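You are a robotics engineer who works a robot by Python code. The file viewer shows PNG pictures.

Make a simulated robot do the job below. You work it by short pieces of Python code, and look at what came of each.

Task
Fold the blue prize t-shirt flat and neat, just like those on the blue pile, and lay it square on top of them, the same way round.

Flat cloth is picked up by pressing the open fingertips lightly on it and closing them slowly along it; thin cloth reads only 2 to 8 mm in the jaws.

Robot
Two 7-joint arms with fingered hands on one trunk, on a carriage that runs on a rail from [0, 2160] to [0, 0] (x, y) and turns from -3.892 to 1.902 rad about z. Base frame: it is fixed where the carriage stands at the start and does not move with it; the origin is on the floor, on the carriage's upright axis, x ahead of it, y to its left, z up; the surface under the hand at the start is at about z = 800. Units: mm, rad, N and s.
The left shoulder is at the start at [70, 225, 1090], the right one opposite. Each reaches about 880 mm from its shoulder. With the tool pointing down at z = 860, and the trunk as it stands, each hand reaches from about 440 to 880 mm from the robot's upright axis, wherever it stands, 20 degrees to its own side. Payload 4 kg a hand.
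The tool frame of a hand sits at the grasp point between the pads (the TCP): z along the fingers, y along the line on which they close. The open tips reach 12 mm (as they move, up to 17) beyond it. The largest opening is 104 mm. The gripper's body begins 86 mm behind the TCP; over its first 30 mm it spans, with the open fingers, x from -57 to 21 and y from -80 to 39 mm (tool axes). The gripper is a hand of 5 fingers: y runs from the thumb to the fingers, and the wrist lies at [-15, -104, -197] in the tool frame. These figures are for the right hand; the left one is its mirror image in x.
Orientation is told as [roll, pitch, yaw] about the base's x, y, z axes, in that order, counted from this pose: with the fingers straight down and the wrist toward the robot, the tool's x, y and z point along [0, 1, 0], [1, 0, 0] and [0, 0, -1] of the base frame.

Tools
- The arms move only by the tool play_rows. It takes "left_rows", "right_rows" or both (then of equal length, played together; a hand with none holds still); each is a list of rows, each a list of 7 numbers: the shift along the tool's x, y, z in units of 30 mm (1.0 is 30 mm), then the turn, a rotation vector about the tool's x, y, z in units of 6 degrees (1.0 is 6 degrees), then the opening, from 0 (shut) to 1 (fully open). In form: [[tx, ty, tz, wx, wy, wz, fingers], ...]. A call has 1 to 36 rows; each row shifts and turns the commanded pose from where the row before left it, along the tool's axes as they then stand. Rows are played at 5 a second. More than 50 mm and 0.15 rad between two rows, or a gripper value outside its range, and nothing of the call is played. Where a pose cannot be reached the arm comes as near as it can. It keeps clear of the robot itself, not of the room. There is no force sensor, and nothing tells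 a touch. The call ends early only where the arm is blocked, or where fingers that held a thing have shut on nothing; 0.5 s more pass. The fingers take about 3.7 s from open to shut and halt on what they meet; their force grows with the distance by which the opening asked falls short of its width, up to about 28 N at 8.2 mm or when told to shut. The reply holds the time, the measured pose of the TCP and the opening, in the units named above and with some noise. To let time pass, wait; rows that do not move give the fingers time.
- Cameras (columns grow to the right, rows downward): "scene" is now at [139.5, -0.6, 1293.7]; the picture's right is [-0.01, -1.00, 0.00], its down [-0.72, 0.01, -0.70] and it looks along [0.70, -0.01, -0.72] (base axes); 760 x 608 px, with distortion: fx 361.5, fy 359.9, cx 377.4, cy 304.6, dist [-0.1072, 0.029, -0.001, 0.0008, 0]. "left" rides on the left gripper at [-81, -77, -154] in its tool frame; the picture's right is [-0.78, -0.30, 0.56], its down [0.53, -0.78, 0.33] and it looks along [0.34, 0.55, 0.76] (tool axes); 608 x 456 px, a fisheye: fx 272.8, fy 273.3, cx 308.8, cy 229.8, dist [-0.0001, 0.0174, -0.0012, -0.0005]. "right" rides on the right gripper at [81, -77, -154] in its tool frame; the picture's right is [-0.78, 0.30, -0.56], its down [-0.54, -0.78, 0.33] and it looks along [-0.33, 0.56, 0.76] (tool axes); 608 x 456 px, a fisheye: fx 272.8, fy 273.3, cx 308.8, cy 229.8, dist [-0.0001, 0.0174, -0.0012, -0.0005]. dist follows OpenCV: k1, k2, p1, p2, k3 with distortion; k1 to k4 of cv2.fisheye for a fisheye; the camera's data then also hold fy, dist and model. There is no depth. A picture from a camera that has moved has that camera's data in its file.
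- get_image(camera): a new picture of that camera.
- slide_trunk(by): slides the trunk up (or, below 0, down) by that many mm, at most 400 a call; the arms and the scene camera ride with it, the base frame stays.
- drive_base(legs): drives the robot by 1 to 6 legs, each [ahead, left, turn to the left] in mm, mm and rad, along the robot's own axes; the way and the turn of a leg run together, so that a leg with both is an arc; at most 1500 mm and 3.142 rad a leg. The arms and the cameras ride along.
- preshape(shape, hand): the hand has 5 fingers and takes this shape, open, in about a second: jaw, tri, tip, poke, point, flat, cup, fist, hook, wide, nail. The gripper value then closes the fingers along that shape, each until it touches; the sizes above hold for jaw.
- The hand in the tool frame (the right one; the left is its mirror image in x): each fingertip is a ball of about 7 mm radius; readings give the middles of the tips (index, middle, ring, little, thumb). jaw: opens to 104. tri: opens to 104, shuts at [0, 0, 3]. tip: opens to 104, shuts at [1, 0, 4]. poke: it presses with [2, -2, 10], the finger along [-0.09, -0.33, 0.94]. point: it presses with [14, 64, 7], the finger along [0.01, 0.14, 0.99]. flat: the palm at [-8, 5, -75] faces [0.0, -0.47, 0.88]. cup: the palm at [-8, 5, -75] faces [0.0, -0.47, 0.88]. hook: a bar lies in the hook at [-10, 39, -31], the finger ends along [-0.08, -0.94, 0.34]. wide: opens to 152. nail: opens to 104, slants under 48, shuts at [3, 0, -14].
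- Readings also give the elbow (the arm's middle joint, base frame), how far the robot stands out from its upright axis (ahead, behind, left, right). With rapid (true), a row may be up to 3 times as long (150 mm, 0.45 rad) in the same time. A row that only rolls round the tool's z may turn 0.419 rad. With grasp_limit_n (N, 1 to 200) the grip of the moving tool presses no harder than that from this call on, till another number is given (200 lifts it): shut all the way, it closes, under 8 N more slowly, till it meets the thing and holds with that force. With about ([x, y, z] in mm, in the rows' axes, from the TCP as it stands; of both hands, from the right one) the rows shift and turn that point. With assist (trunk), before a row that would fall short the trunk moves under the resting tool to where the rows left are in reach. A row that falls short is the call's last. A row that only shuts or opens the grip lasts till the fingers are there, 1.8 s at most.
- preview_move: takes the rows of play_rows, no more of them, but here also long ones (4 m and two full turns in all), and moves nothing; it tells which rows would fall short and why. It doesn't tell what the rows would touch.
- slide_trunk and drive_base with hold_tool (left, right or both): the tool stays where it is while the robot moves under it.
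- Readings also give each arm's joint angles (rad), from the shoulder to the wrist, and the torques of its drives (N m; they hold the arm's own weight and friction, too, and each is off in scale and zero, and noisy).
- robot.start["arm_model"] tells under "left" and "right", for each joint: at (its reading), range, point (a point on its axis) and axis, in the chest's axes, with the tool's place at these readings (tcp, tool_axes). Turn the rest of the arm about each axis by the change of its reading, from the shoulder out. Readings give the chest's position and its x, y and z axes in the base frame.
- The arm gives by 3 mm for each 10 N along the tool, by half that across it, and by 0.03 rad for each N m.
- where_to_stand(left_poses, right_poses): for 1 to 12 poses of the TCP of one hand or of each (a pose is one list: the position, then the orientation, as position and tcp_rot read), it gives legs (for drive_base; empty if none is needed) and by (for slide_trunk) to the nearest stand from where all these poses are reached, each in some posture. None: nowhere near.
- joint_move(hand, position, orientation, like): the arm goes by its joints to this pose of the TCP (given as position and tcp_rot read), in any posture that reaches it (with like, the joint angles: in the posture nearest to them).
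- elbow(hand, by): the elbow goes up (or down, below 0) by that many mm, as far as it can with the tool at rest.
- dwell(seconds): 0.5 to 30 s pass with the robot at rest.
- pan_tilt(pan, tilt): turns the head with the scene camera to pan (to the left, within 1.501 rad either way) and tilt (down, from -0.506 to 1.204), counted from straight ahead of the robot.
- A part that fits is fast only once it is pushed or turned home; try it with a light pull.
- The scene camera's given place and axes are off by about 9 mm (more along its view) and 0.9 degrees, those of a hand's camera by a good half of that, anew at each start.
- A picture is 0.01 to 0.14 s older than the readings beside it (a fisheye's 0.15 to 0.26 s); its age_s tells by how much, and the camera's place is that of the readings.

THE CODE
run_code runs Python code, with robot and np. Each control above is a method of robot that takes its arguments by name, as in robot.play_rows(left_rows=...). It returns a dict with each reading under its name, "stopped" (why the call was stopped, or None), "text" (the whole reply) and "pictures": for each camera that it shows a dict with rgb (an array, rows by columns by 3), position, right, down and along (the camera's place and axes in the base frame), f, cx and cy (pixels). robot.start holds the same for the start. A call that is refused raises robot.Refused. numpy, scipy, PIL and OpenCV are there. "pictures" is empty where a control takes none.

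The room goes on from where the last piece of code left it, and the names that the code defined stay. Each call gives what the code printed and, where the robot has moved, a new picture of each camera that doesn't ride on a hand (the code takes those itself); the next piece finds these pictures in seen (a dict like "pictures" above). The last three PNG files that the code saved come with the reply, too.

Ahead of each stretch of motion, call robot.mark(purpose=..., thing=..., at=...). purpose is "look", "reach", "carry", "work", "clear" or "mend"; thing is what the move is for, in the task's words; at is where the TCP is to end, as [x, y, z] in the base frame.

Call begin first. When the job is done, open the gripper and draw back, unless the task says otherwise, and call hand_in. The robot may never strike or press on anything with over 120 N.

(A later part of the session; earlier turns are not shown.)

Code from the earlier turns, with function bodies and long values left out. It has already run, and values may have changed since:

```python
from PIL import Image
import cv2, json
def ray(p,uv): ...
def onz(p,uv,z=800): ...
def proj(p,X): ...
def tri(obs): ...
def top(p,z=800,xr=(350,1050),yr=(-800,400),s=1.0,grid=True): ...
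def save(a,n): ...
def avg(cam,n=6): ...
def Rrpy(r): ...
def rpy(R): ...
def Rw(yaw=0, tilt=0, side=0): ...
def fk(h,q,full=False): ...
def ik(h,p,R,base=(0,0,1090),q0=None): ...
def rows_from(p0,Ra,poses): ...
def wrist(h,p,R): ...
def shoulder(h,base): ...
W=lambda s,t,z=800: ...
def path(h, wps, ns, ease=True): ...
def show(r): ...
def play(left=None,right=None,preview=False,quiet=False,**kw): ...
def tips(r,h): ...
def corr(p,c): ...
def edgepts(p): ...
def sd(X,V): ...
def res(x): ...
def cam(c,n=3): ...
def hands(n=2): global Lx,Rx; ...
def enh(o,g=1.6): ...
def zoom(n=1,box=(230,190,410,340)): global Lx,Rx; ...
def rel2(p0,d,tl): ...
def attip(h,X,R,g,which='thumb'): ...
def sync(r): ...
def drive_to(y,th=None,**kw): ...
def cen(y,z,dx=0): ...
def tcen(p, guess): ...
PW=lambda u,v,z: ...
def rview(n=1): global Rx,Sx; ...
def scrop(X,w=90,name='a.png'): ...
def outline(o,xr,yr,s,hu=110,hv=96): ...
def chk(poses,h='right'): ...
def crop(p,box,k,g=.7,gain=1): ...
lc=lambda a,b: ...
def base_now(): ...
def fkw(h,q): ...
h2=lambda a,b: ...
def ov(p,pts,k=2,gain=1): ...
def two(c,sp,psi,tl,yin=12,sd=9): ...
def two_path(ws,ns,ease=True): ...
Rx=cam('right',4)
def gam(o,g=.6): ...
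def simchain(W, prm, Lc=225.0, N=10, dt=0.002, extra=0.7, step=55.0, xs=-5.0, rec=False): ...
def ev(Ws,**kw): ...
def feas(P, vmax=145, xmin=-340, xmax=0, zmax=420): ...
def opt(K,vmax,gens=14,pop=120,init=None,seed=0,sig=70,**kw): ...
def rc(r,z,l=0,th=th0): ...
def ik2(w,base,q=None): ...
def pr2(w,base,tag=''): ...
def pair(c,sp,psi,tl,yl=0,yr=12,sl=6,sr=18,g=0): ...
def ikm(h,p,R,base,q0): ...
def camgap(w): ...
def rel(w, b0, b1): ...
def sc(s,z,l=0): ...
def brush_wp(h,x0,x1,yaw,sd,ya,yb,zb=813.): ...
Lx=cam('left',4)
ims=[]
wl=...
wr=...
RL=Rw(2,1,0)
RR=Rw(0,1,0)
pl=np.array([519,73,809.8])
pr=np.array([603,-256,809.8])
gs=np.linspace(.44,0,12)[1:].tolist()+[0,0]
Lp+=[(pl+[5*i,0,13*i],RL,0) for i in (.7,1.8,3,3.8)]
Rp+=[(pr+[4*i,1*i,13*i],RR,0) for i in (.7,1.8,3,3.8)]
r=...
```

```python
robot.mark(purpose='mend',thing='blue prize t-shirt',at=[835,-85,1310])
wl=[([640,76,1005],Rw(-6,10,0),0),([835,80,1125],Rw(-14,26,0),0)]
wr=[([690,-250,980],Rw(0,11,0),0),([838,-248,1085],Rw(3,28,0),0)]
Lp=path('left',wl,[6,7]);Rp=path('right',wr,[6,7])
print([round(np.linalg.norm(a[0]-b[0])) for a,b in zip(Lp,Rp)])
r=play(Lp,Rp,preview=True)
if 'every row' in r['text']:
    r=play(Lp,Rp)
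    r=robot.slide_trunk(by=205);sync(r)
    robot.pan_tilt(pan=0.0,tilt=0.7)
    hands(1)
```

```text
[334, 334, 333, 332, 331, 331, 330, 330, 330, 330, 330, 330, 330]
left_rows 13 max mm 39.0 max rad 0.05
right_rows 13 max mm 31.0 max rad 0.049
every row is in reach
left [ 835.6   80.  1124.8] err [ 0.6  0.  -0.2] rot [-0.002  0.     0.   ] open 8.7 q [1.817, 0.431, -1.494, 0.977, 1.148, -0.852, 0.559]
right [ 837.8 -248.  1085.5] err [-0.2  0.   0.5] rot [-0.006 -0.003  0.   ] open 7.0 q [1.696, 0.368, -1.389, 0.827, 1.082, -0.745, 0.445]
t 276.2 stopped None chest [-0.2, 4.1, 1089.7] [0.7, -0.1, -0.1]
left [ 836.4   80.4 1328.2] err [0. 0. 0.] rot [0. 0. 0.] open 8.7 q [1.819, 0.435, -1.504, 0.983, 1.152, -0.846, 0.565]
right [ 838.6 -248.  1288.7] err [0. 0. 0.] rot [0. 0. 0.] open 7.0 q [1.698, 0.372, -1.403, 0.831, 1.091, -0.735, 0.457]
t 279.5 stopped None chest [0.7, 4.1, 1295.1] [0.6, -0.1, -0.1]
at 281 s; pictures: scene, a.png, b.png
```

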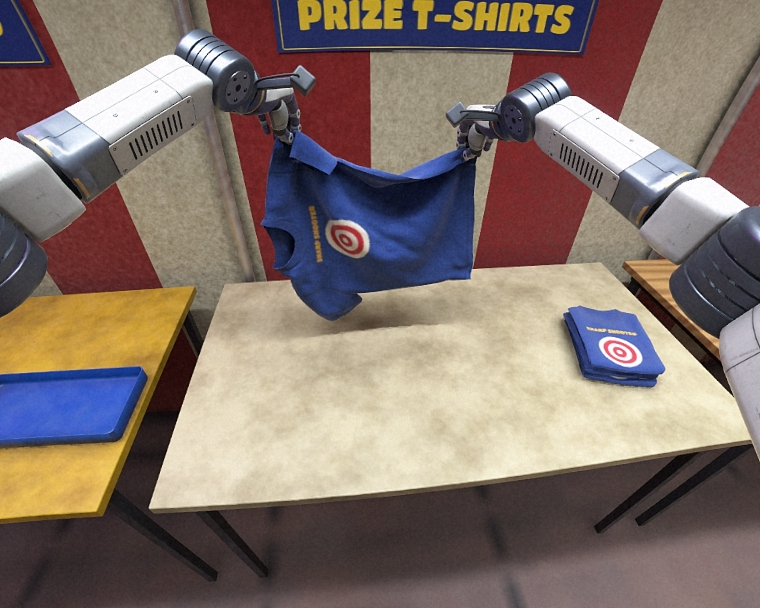

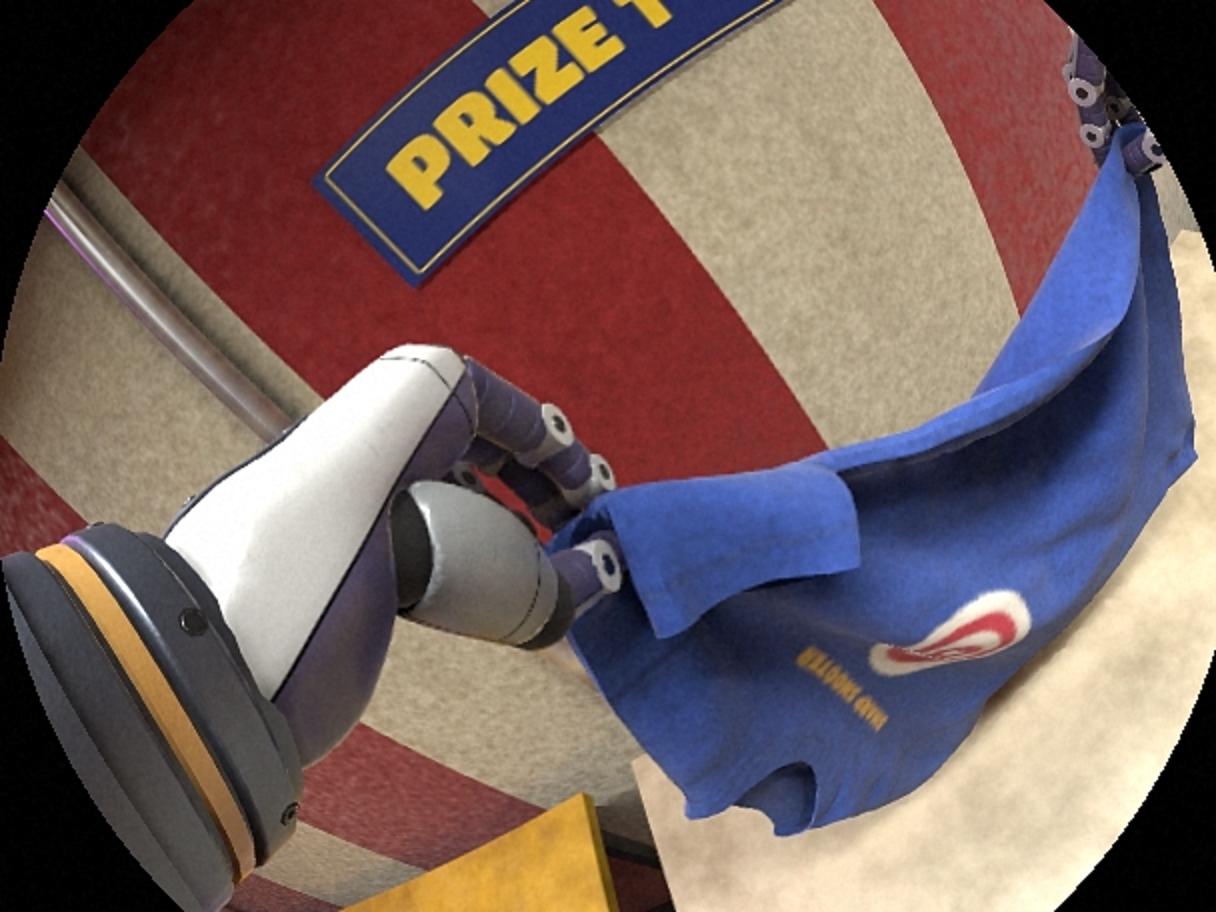

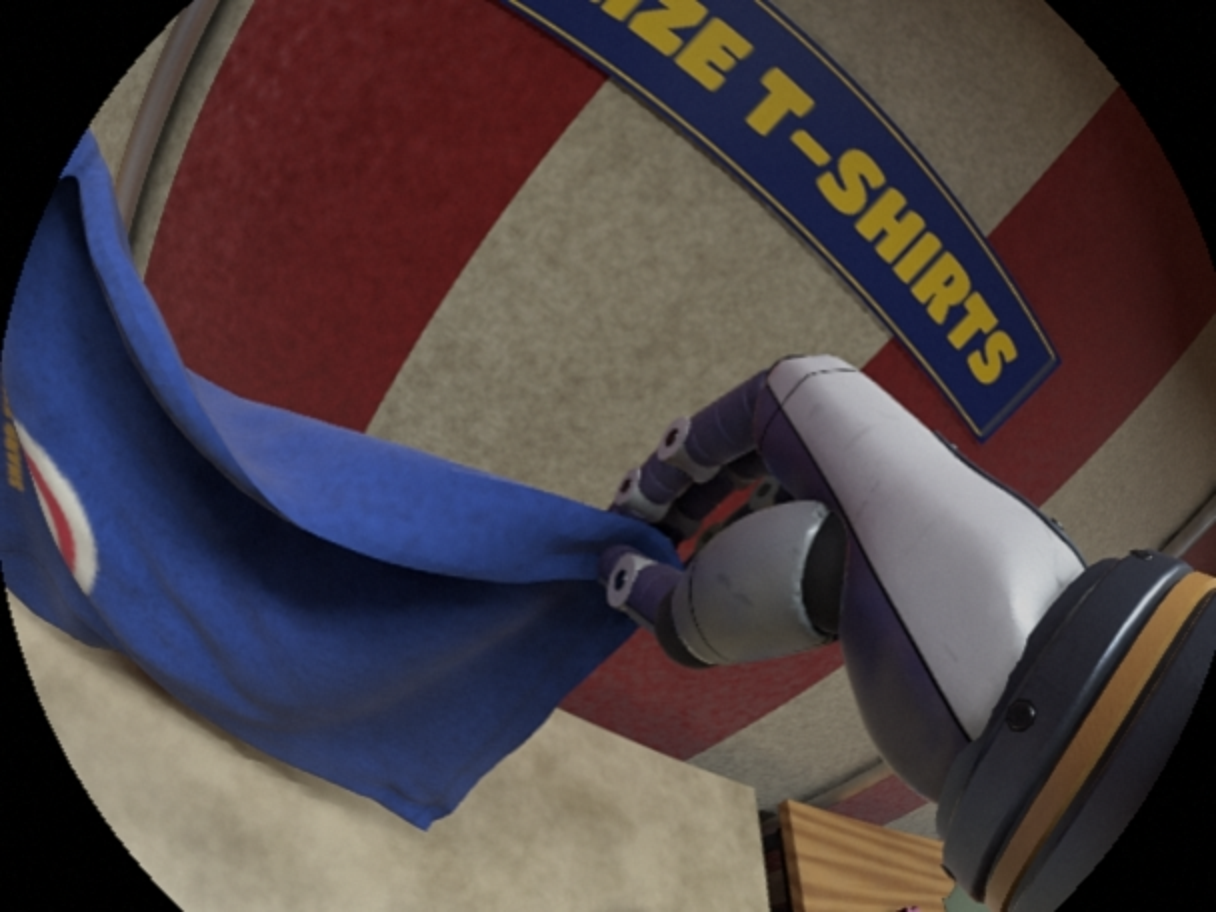

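```python
S=cam('scene',3);hands(2)
a=S['rgb'][110:340,240:500].astype(float)/255
Image.fromarray((np.clip(a*1.5,0,1)**.85*255).astype(np.uint8)).resize((1300,1150),Image.LANCZOS).save('s.png')
print(tri([(S,[(262,225)]),(Lx,[(690/2,817/2)])]))
print(tri([(S,[(275,268)]),(Lx,[(780/2,835/2)])]))
print(tri([(S,[(471,279)]),(Rx,[(428/2,828/2)])]))
d=ray(S,[(331,321)])[0];print([(S['position']+d*(x-S['position'][0])/d[0]).round() for x in (800,835,870)])
```

```text
(array([ 809.29970997,  154.94488283, 1178.28889124]), [0.9238694497288873, 0.9238694497290297])
(array([ 815.29281039,  149.13337235, 1070.01271914]), [1.472146378865458, 1.4721463788654412])
(array([ 833.87238938, -308.55530143,  992.26477781]), [0.6168661277243251, 0.6168661277242223])
[array([800.,  38., 915.]), array([835.,  41., 883.]), array([870.,  43., 851.])]
at 281 s; pictures: a.png, b.png, s.png
```

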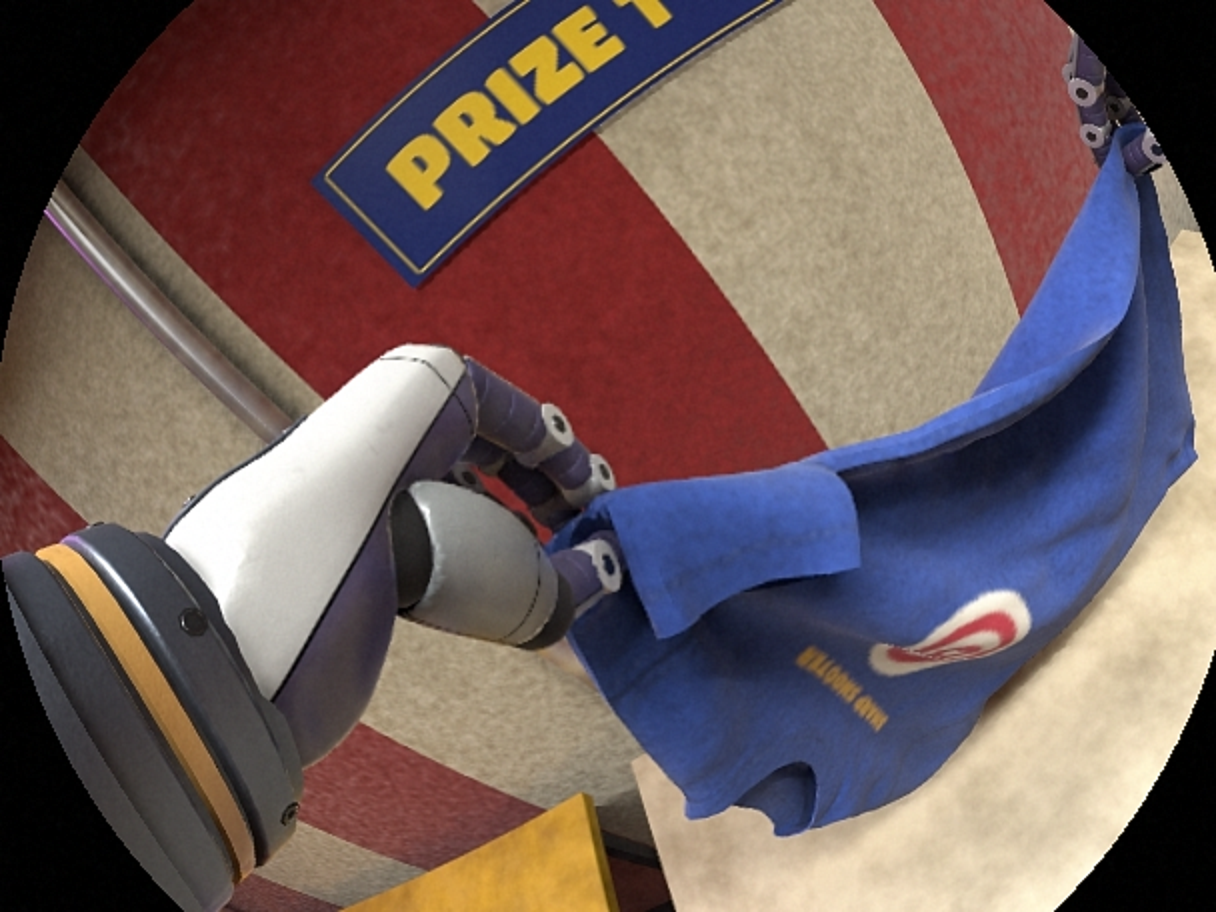

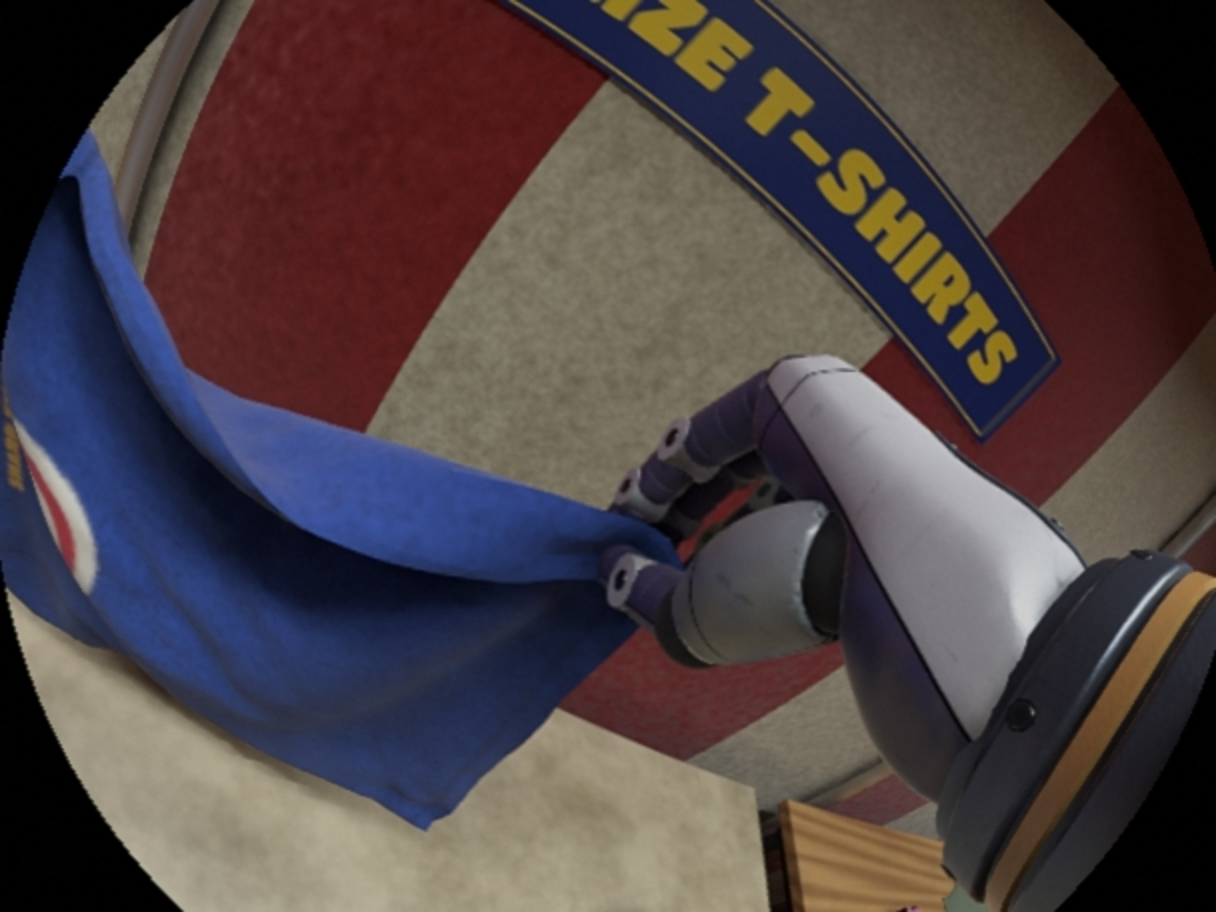

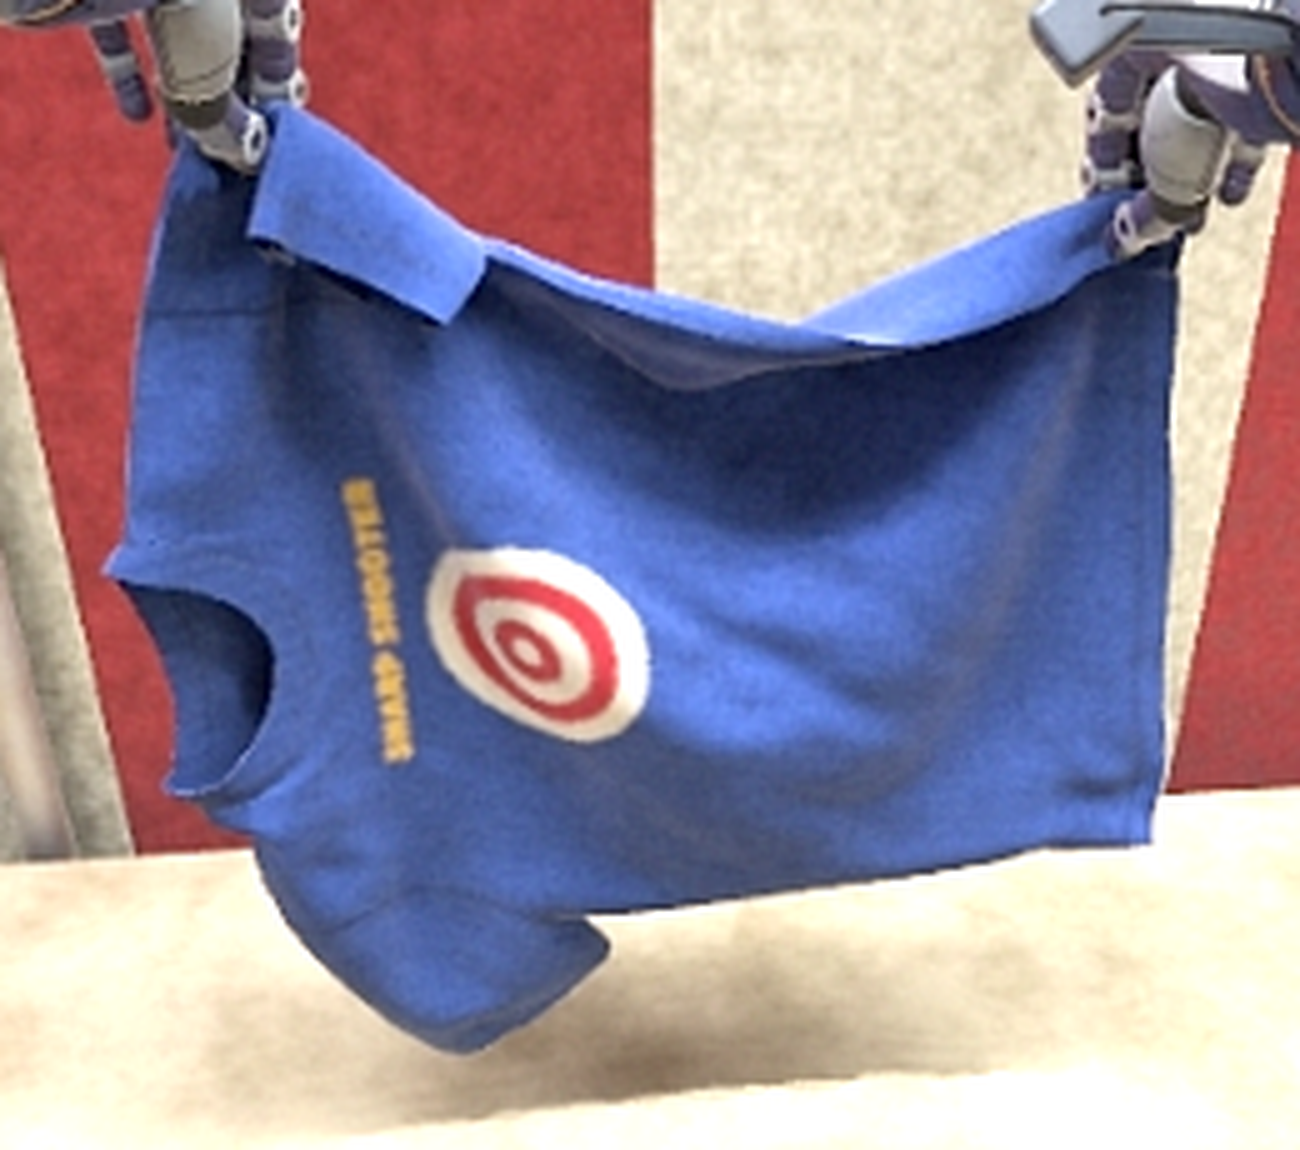

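```python
robot.mark(purpose='work',thing='blue prize t-shirt',at=[470,-84,880])
wl=[([852,88,1280],Rw(-14,28,0),0),([765,88,1203],Rw(-14,24,0),0),([612,88,1066],Rw(-10,18,0),0),([462,88,915],Rw(-4,12,0),0)]
wr=[([845,-257,1218],Rw(3,28,0),0),([760,-257,1126],Rw(3,24,0),0),([618,-257,985],Rw(2,18,0),0),([484,-255,842],Rw(0,12,0),0)]
Lp=path('left',wl,[4,5,7,9]);Rp=path('right',wr,[4,5,7,9])
print([round(np.linalg.norm(a[0]-b[0])) for a,b in zip(Lp,Rp)])
r=play(Lp,Rp,preview=True)
if 'every row' in r['text']:
    r=play(Lp,Rp)
    robot.pan_tilt(pan=0.0,tilt=0.9)
    S=cam('scene',3);hands(1);save(top(S,805,(400,920),(-380,300),1.8),'s.png')
```

```text
[334, 340, 346, 350, 351, 352, 352, 353, 353, 354, 354, 354, 354, 354, 354, 354, 354, 354, 354, 354, 353, 353, 352, 352, 351]
left_rows 25 max mm 32.9 max rad 0.019
right_rows 25 max mm 31.9 max rad 0.016
every row is in reach
left [462.   89.1 916.6] err [0.  1.1 1.6] rot [ 0.002 -0.004 -0.003] open 7.8 q [1.086, 0.782, -1.829, 2.236, 0.047, -1.45, 1.765]
right [ 482.1 -255.1  843.4] err [-1.9 -0.1  1.4] rot [-0.002  0.    -0.005] open 7.0 q [0.805, 0.96, -1.56, 1.939, -0.051, -0.909, 1.529]
t 286.2 stopped None chest [0.1, 4.1, 1294.3] [0.6, -0.1, -0.1]
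at 287 s; pictures: scene, a.png, b.png, s.png
```

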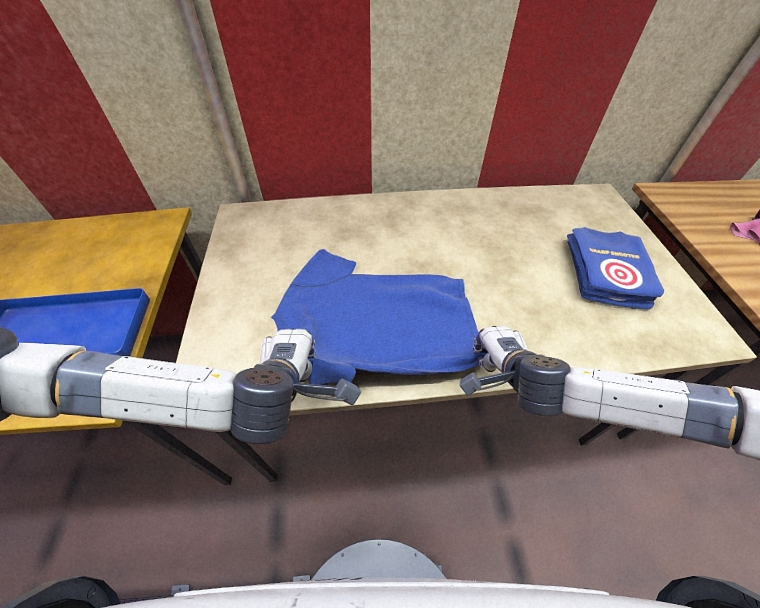

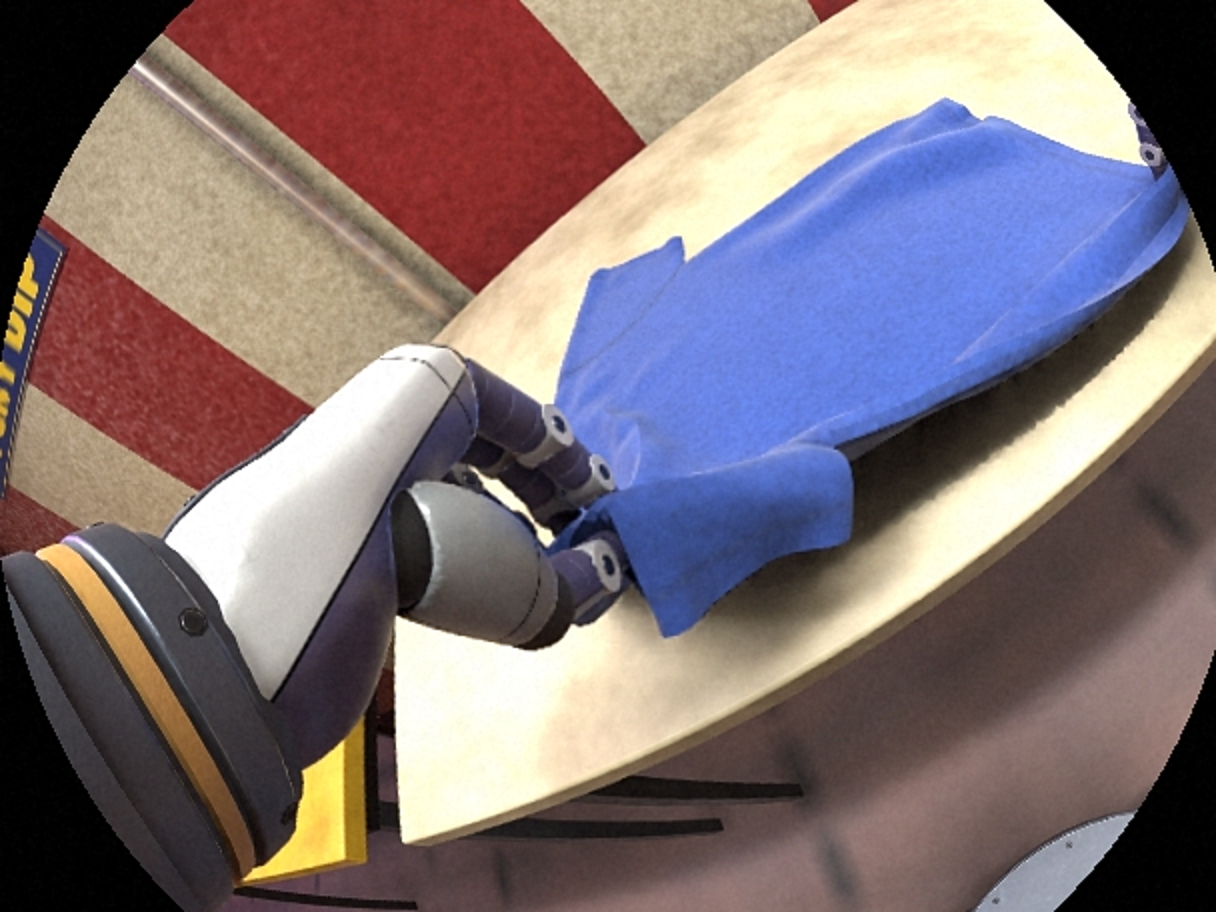

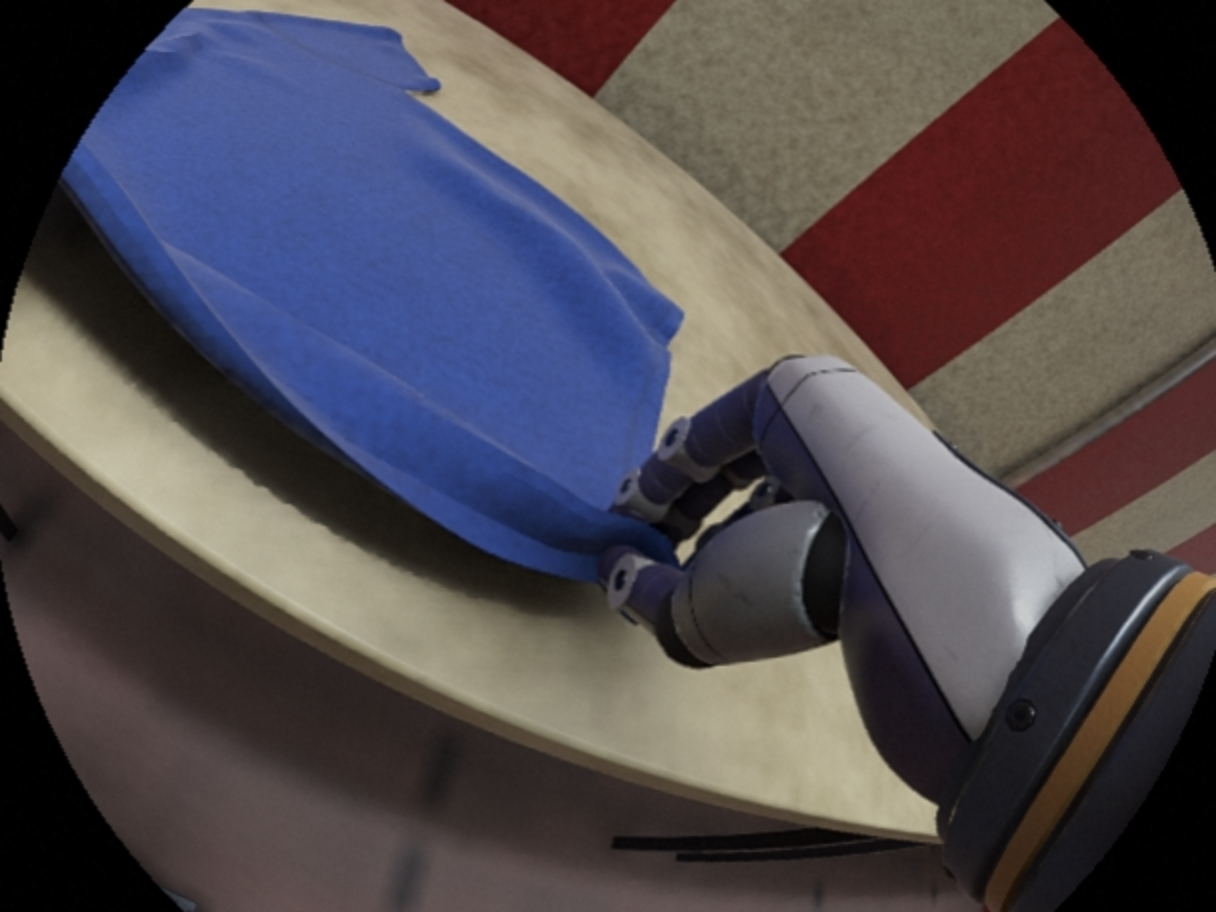

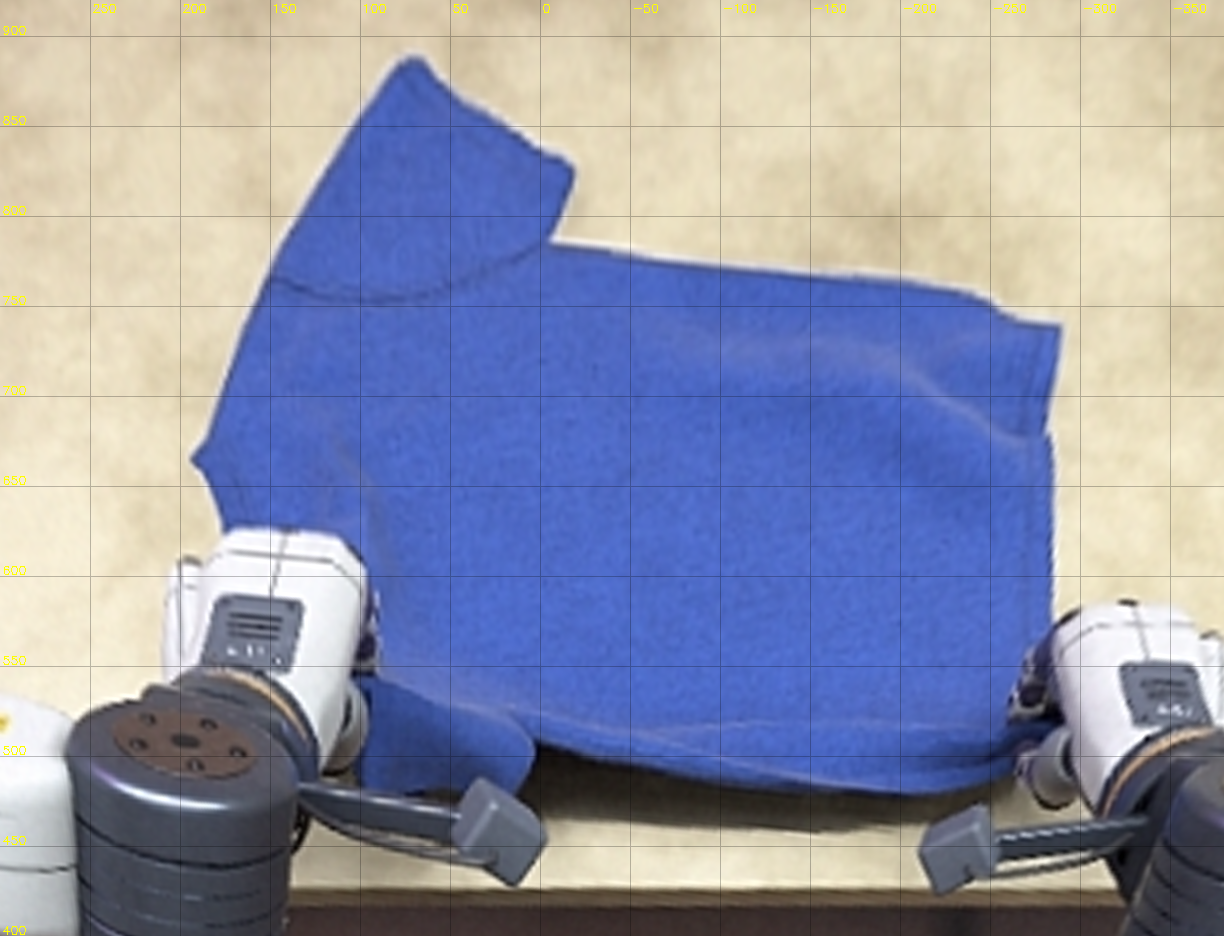

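```python
robot.mark(purpose='work',thing='near side of the blue prize t-shirt',at=[574,-85,828])
wl=[([530,88,924],Rw(-2,8,0),0),([588,87,884],Rw(0,4,0),0),([616,86,830],Rw(0,2,0),0)]
wr=[([502,-256,848],Rw(0,8,0),0),([521,-257,842],Rw(0,4,0),0),([531,-257,828],Rw(0,2,0),0)]
Lp=path('left',wl,[4,3,4]);Rp=path('right',wr,[4,3,4])
r=play(Lp,Rp,preview=True)
if 'every row' in r['text']:
    r=play(Lp,Rp)
    S=cam('scene',3);hands(2);save(top(S,807,(400,920),(-380,300),1.8),'s.png')
```

```text
left_rows 11 max mm 31.1 max rad 0.03
right_rows 11 max mm 8.7 max rad 0.027
every row is in reach
left [616.5  87.5 831.4] err [0.5 1.5 1.4] rot [ 0.003 -0.007 -0.002] open 7.8 q [1.126, 0.571, -1.756, 1.52, 0.417, -0.995, 1.552]
right [ 529.8 -257.2  829.5] err [-1.2 -0.2  1.5] rot [-0.    -0.    -0.004] open 7.0 q [0.955, 0.841, -1.585, 1.716, 0.358, -0.841, 1.278]
t 290.1 stopped None chest [-0.0, 4.2, 1294.1] [0.7, -0.1, -0.1]
at 290 s; pictures: scene, a.png, b.png, s.png
```

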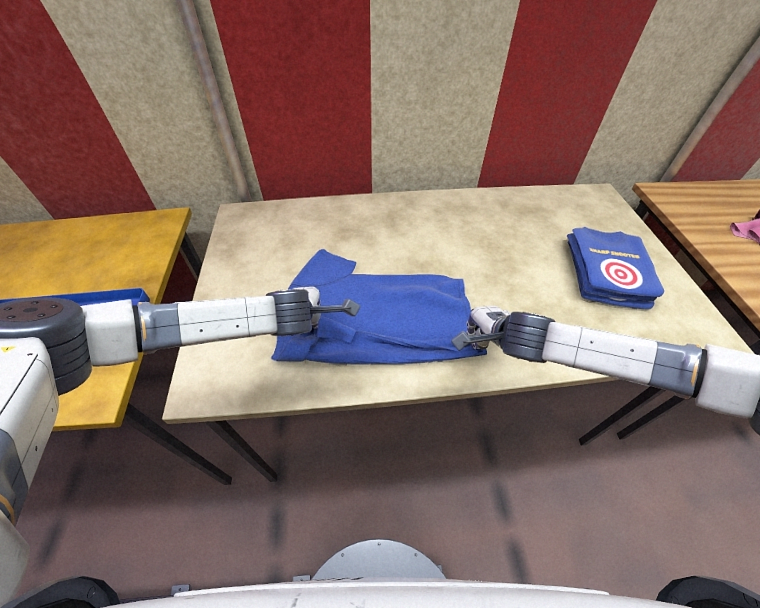

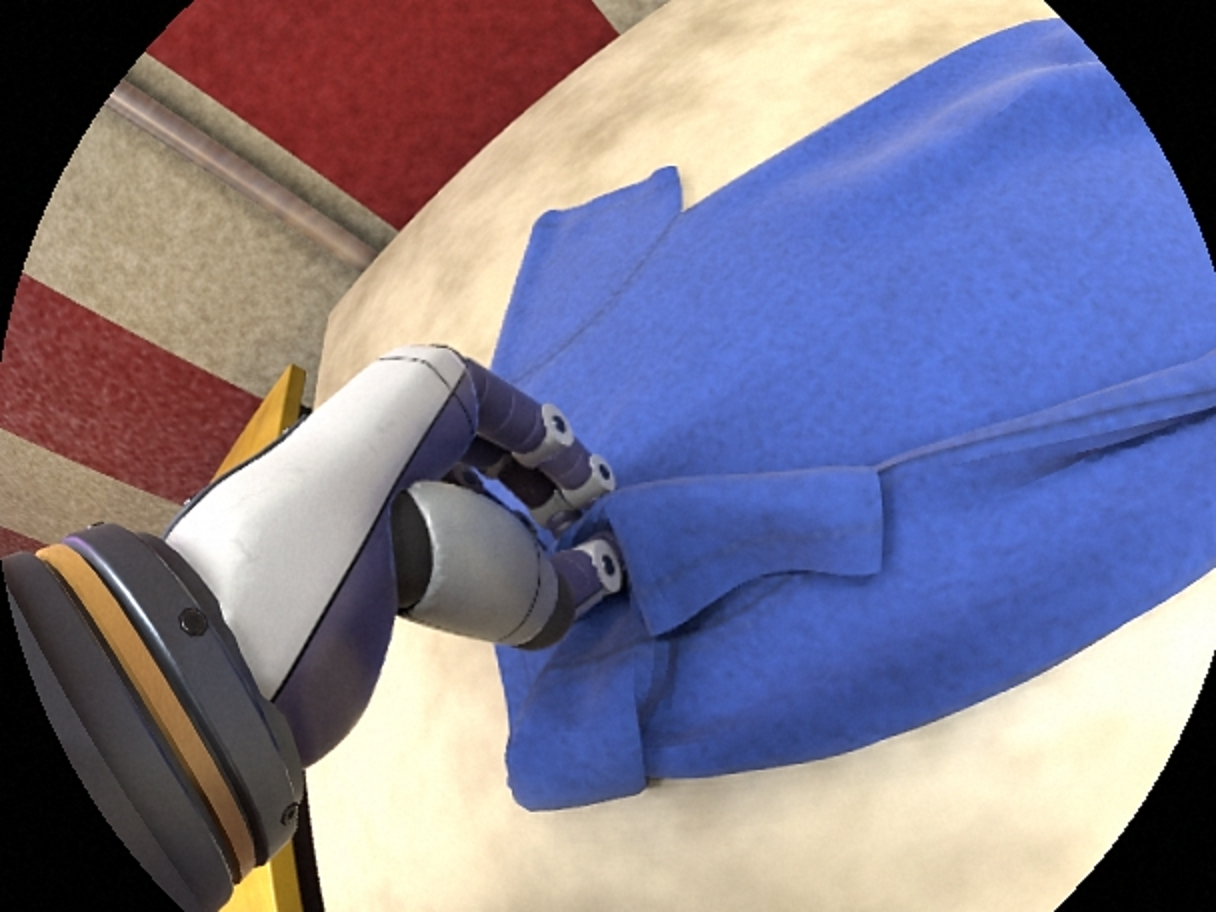

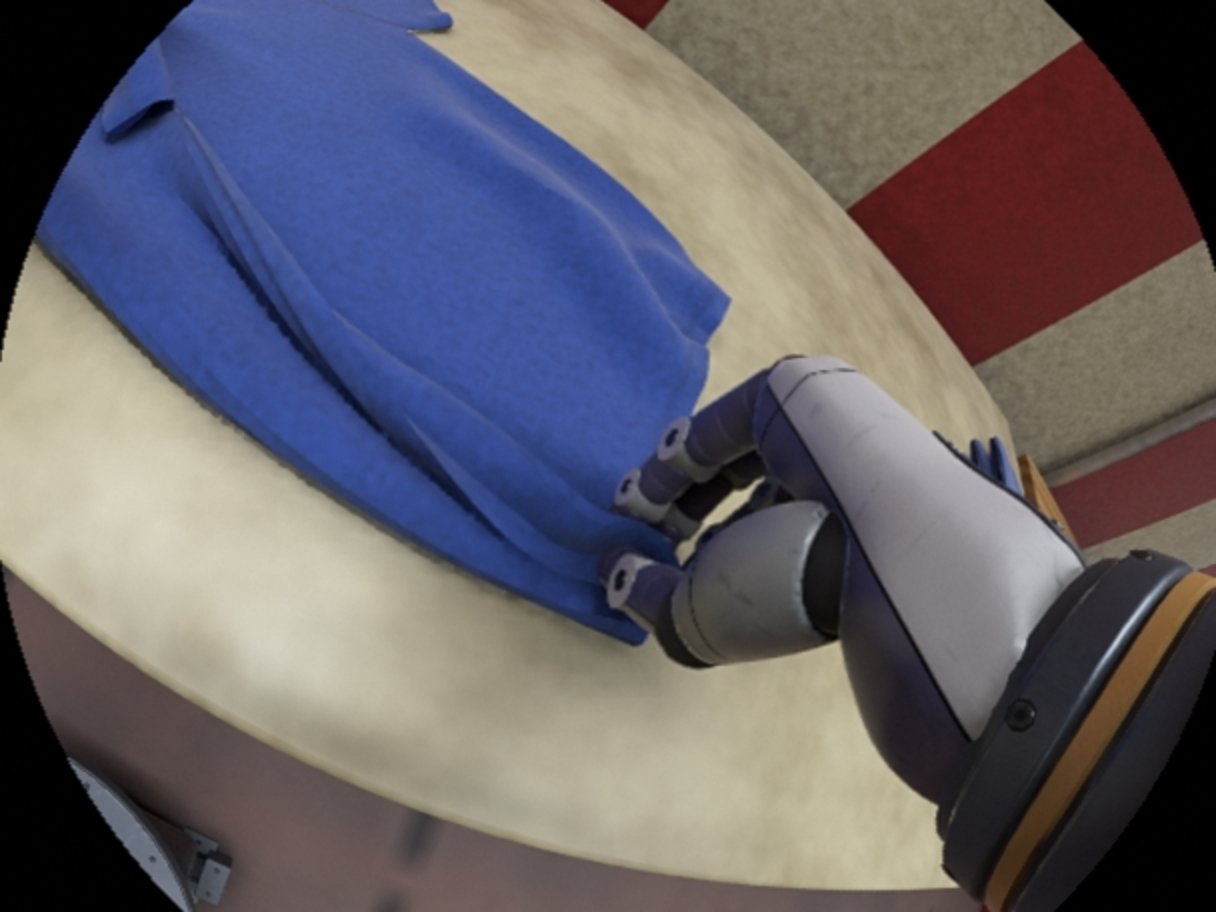

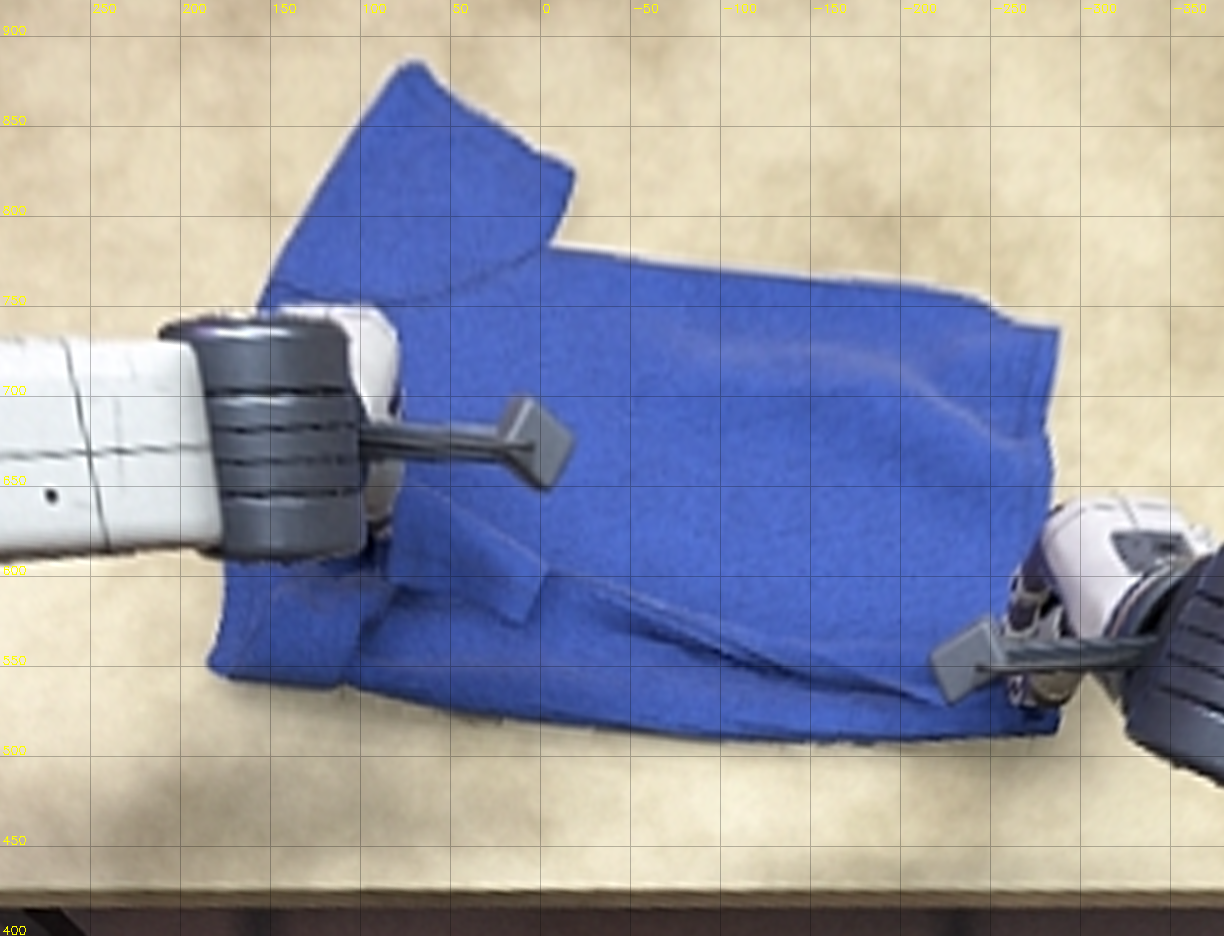

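```python
save(np.hstack([top(Lx,808,(450,800),(-120,220),2.2),top(Rx,808,(450,800),(-320,-60),2.2)]),'s.png')
```

```text
at 290 s; pictures: s.png
```

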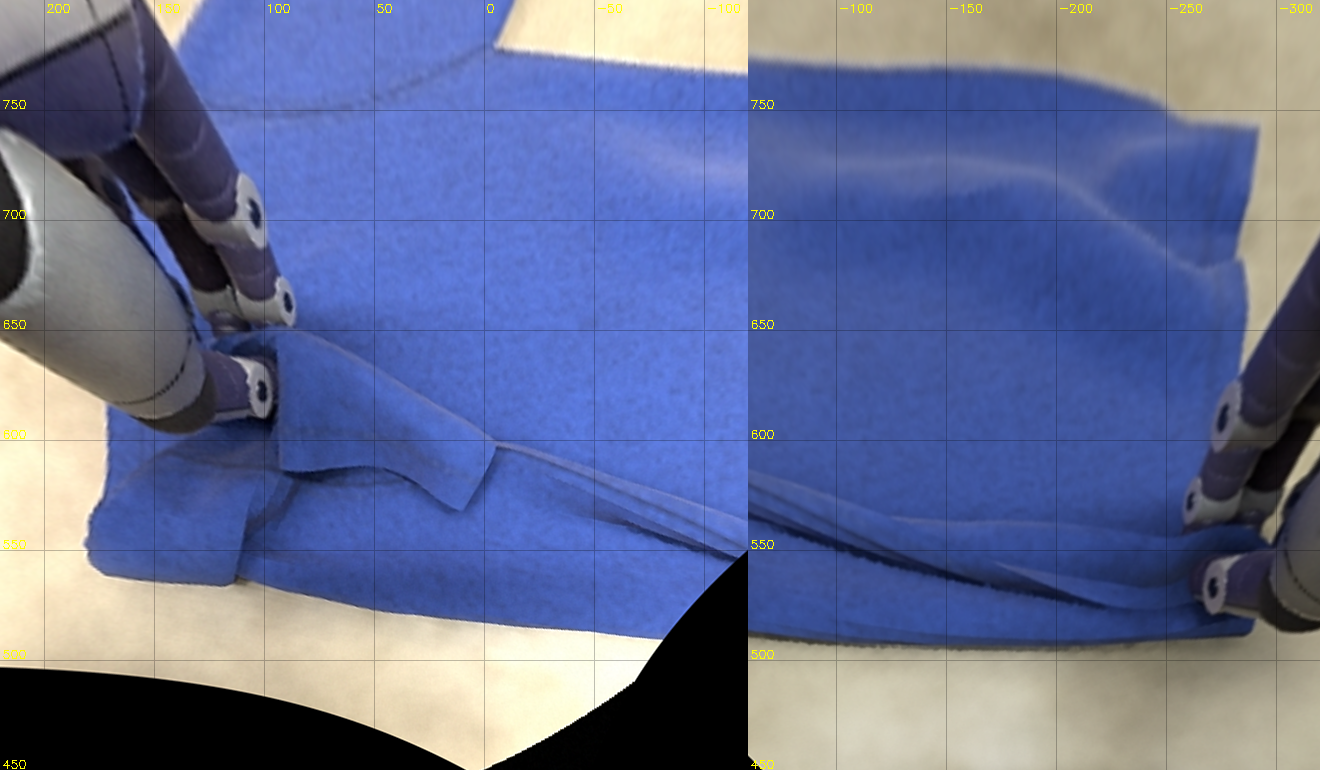

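```python
robot.mark(purpose='work',thing='near side of the blue prize t-shirt',at=[586,66,829])
wl=[([565,76,882],Rw(0,4,0),0),([492,70,903],Rw(0,6,0),0),([548,67,886],Rw(-3,4,0),0),([586,66,829],Rw(-5,2,0),0)]
wr=[([520,-259,834],Rw(0,3,0),0),([505,-261,840],Rw(0,4,0),0),([516,-261,838],Rw(0,3,0),0),([524,-261,828],Rw(0,2,0),0)]
Lp=path('left',wl,[3,4,4,4]);Rp=path('right',wr,[3,4,4,4])
r=play(Lp,Rp,preview=True)
if 'every row' in r['text']:
    r=play(Lp,Rp)
    S=cam('scene',3);hands(2);save(np.hstack([top(Lx,808,(450,800),(-120,220),2.2),top(Rx,808,(450,800),(-320,-60),2.2)]),'s.png')
```

```text
left_rows 15 max mm 27.7 max rad 0.017
right_rows 15 max mm 5.9 max rad 0.006
every row is in reach
left [585.5  66.9 830.2] err [-0.5  0.9  1.2] rot [ 0.002 -0.    -0.002] open 6.7 q [1.117, 0.576, -1.778, 1.607, 0.38, -1.007, 1.552]
right [ 522.6 -261.3  829.6] err [-1.4 -0.3  1.6] rot [-0.    -0.    -0.004] open 7.0 q [0.96, 0.86, -1.604, 1.737, 0.346, -0.836, 1.299]
t 293.6 stopped None chest [-0.1, 4.2, 1294.6] [0.6, -0.1, -0.1]
at 294 s; pictures: scene, a.png, b.png, s.png
```

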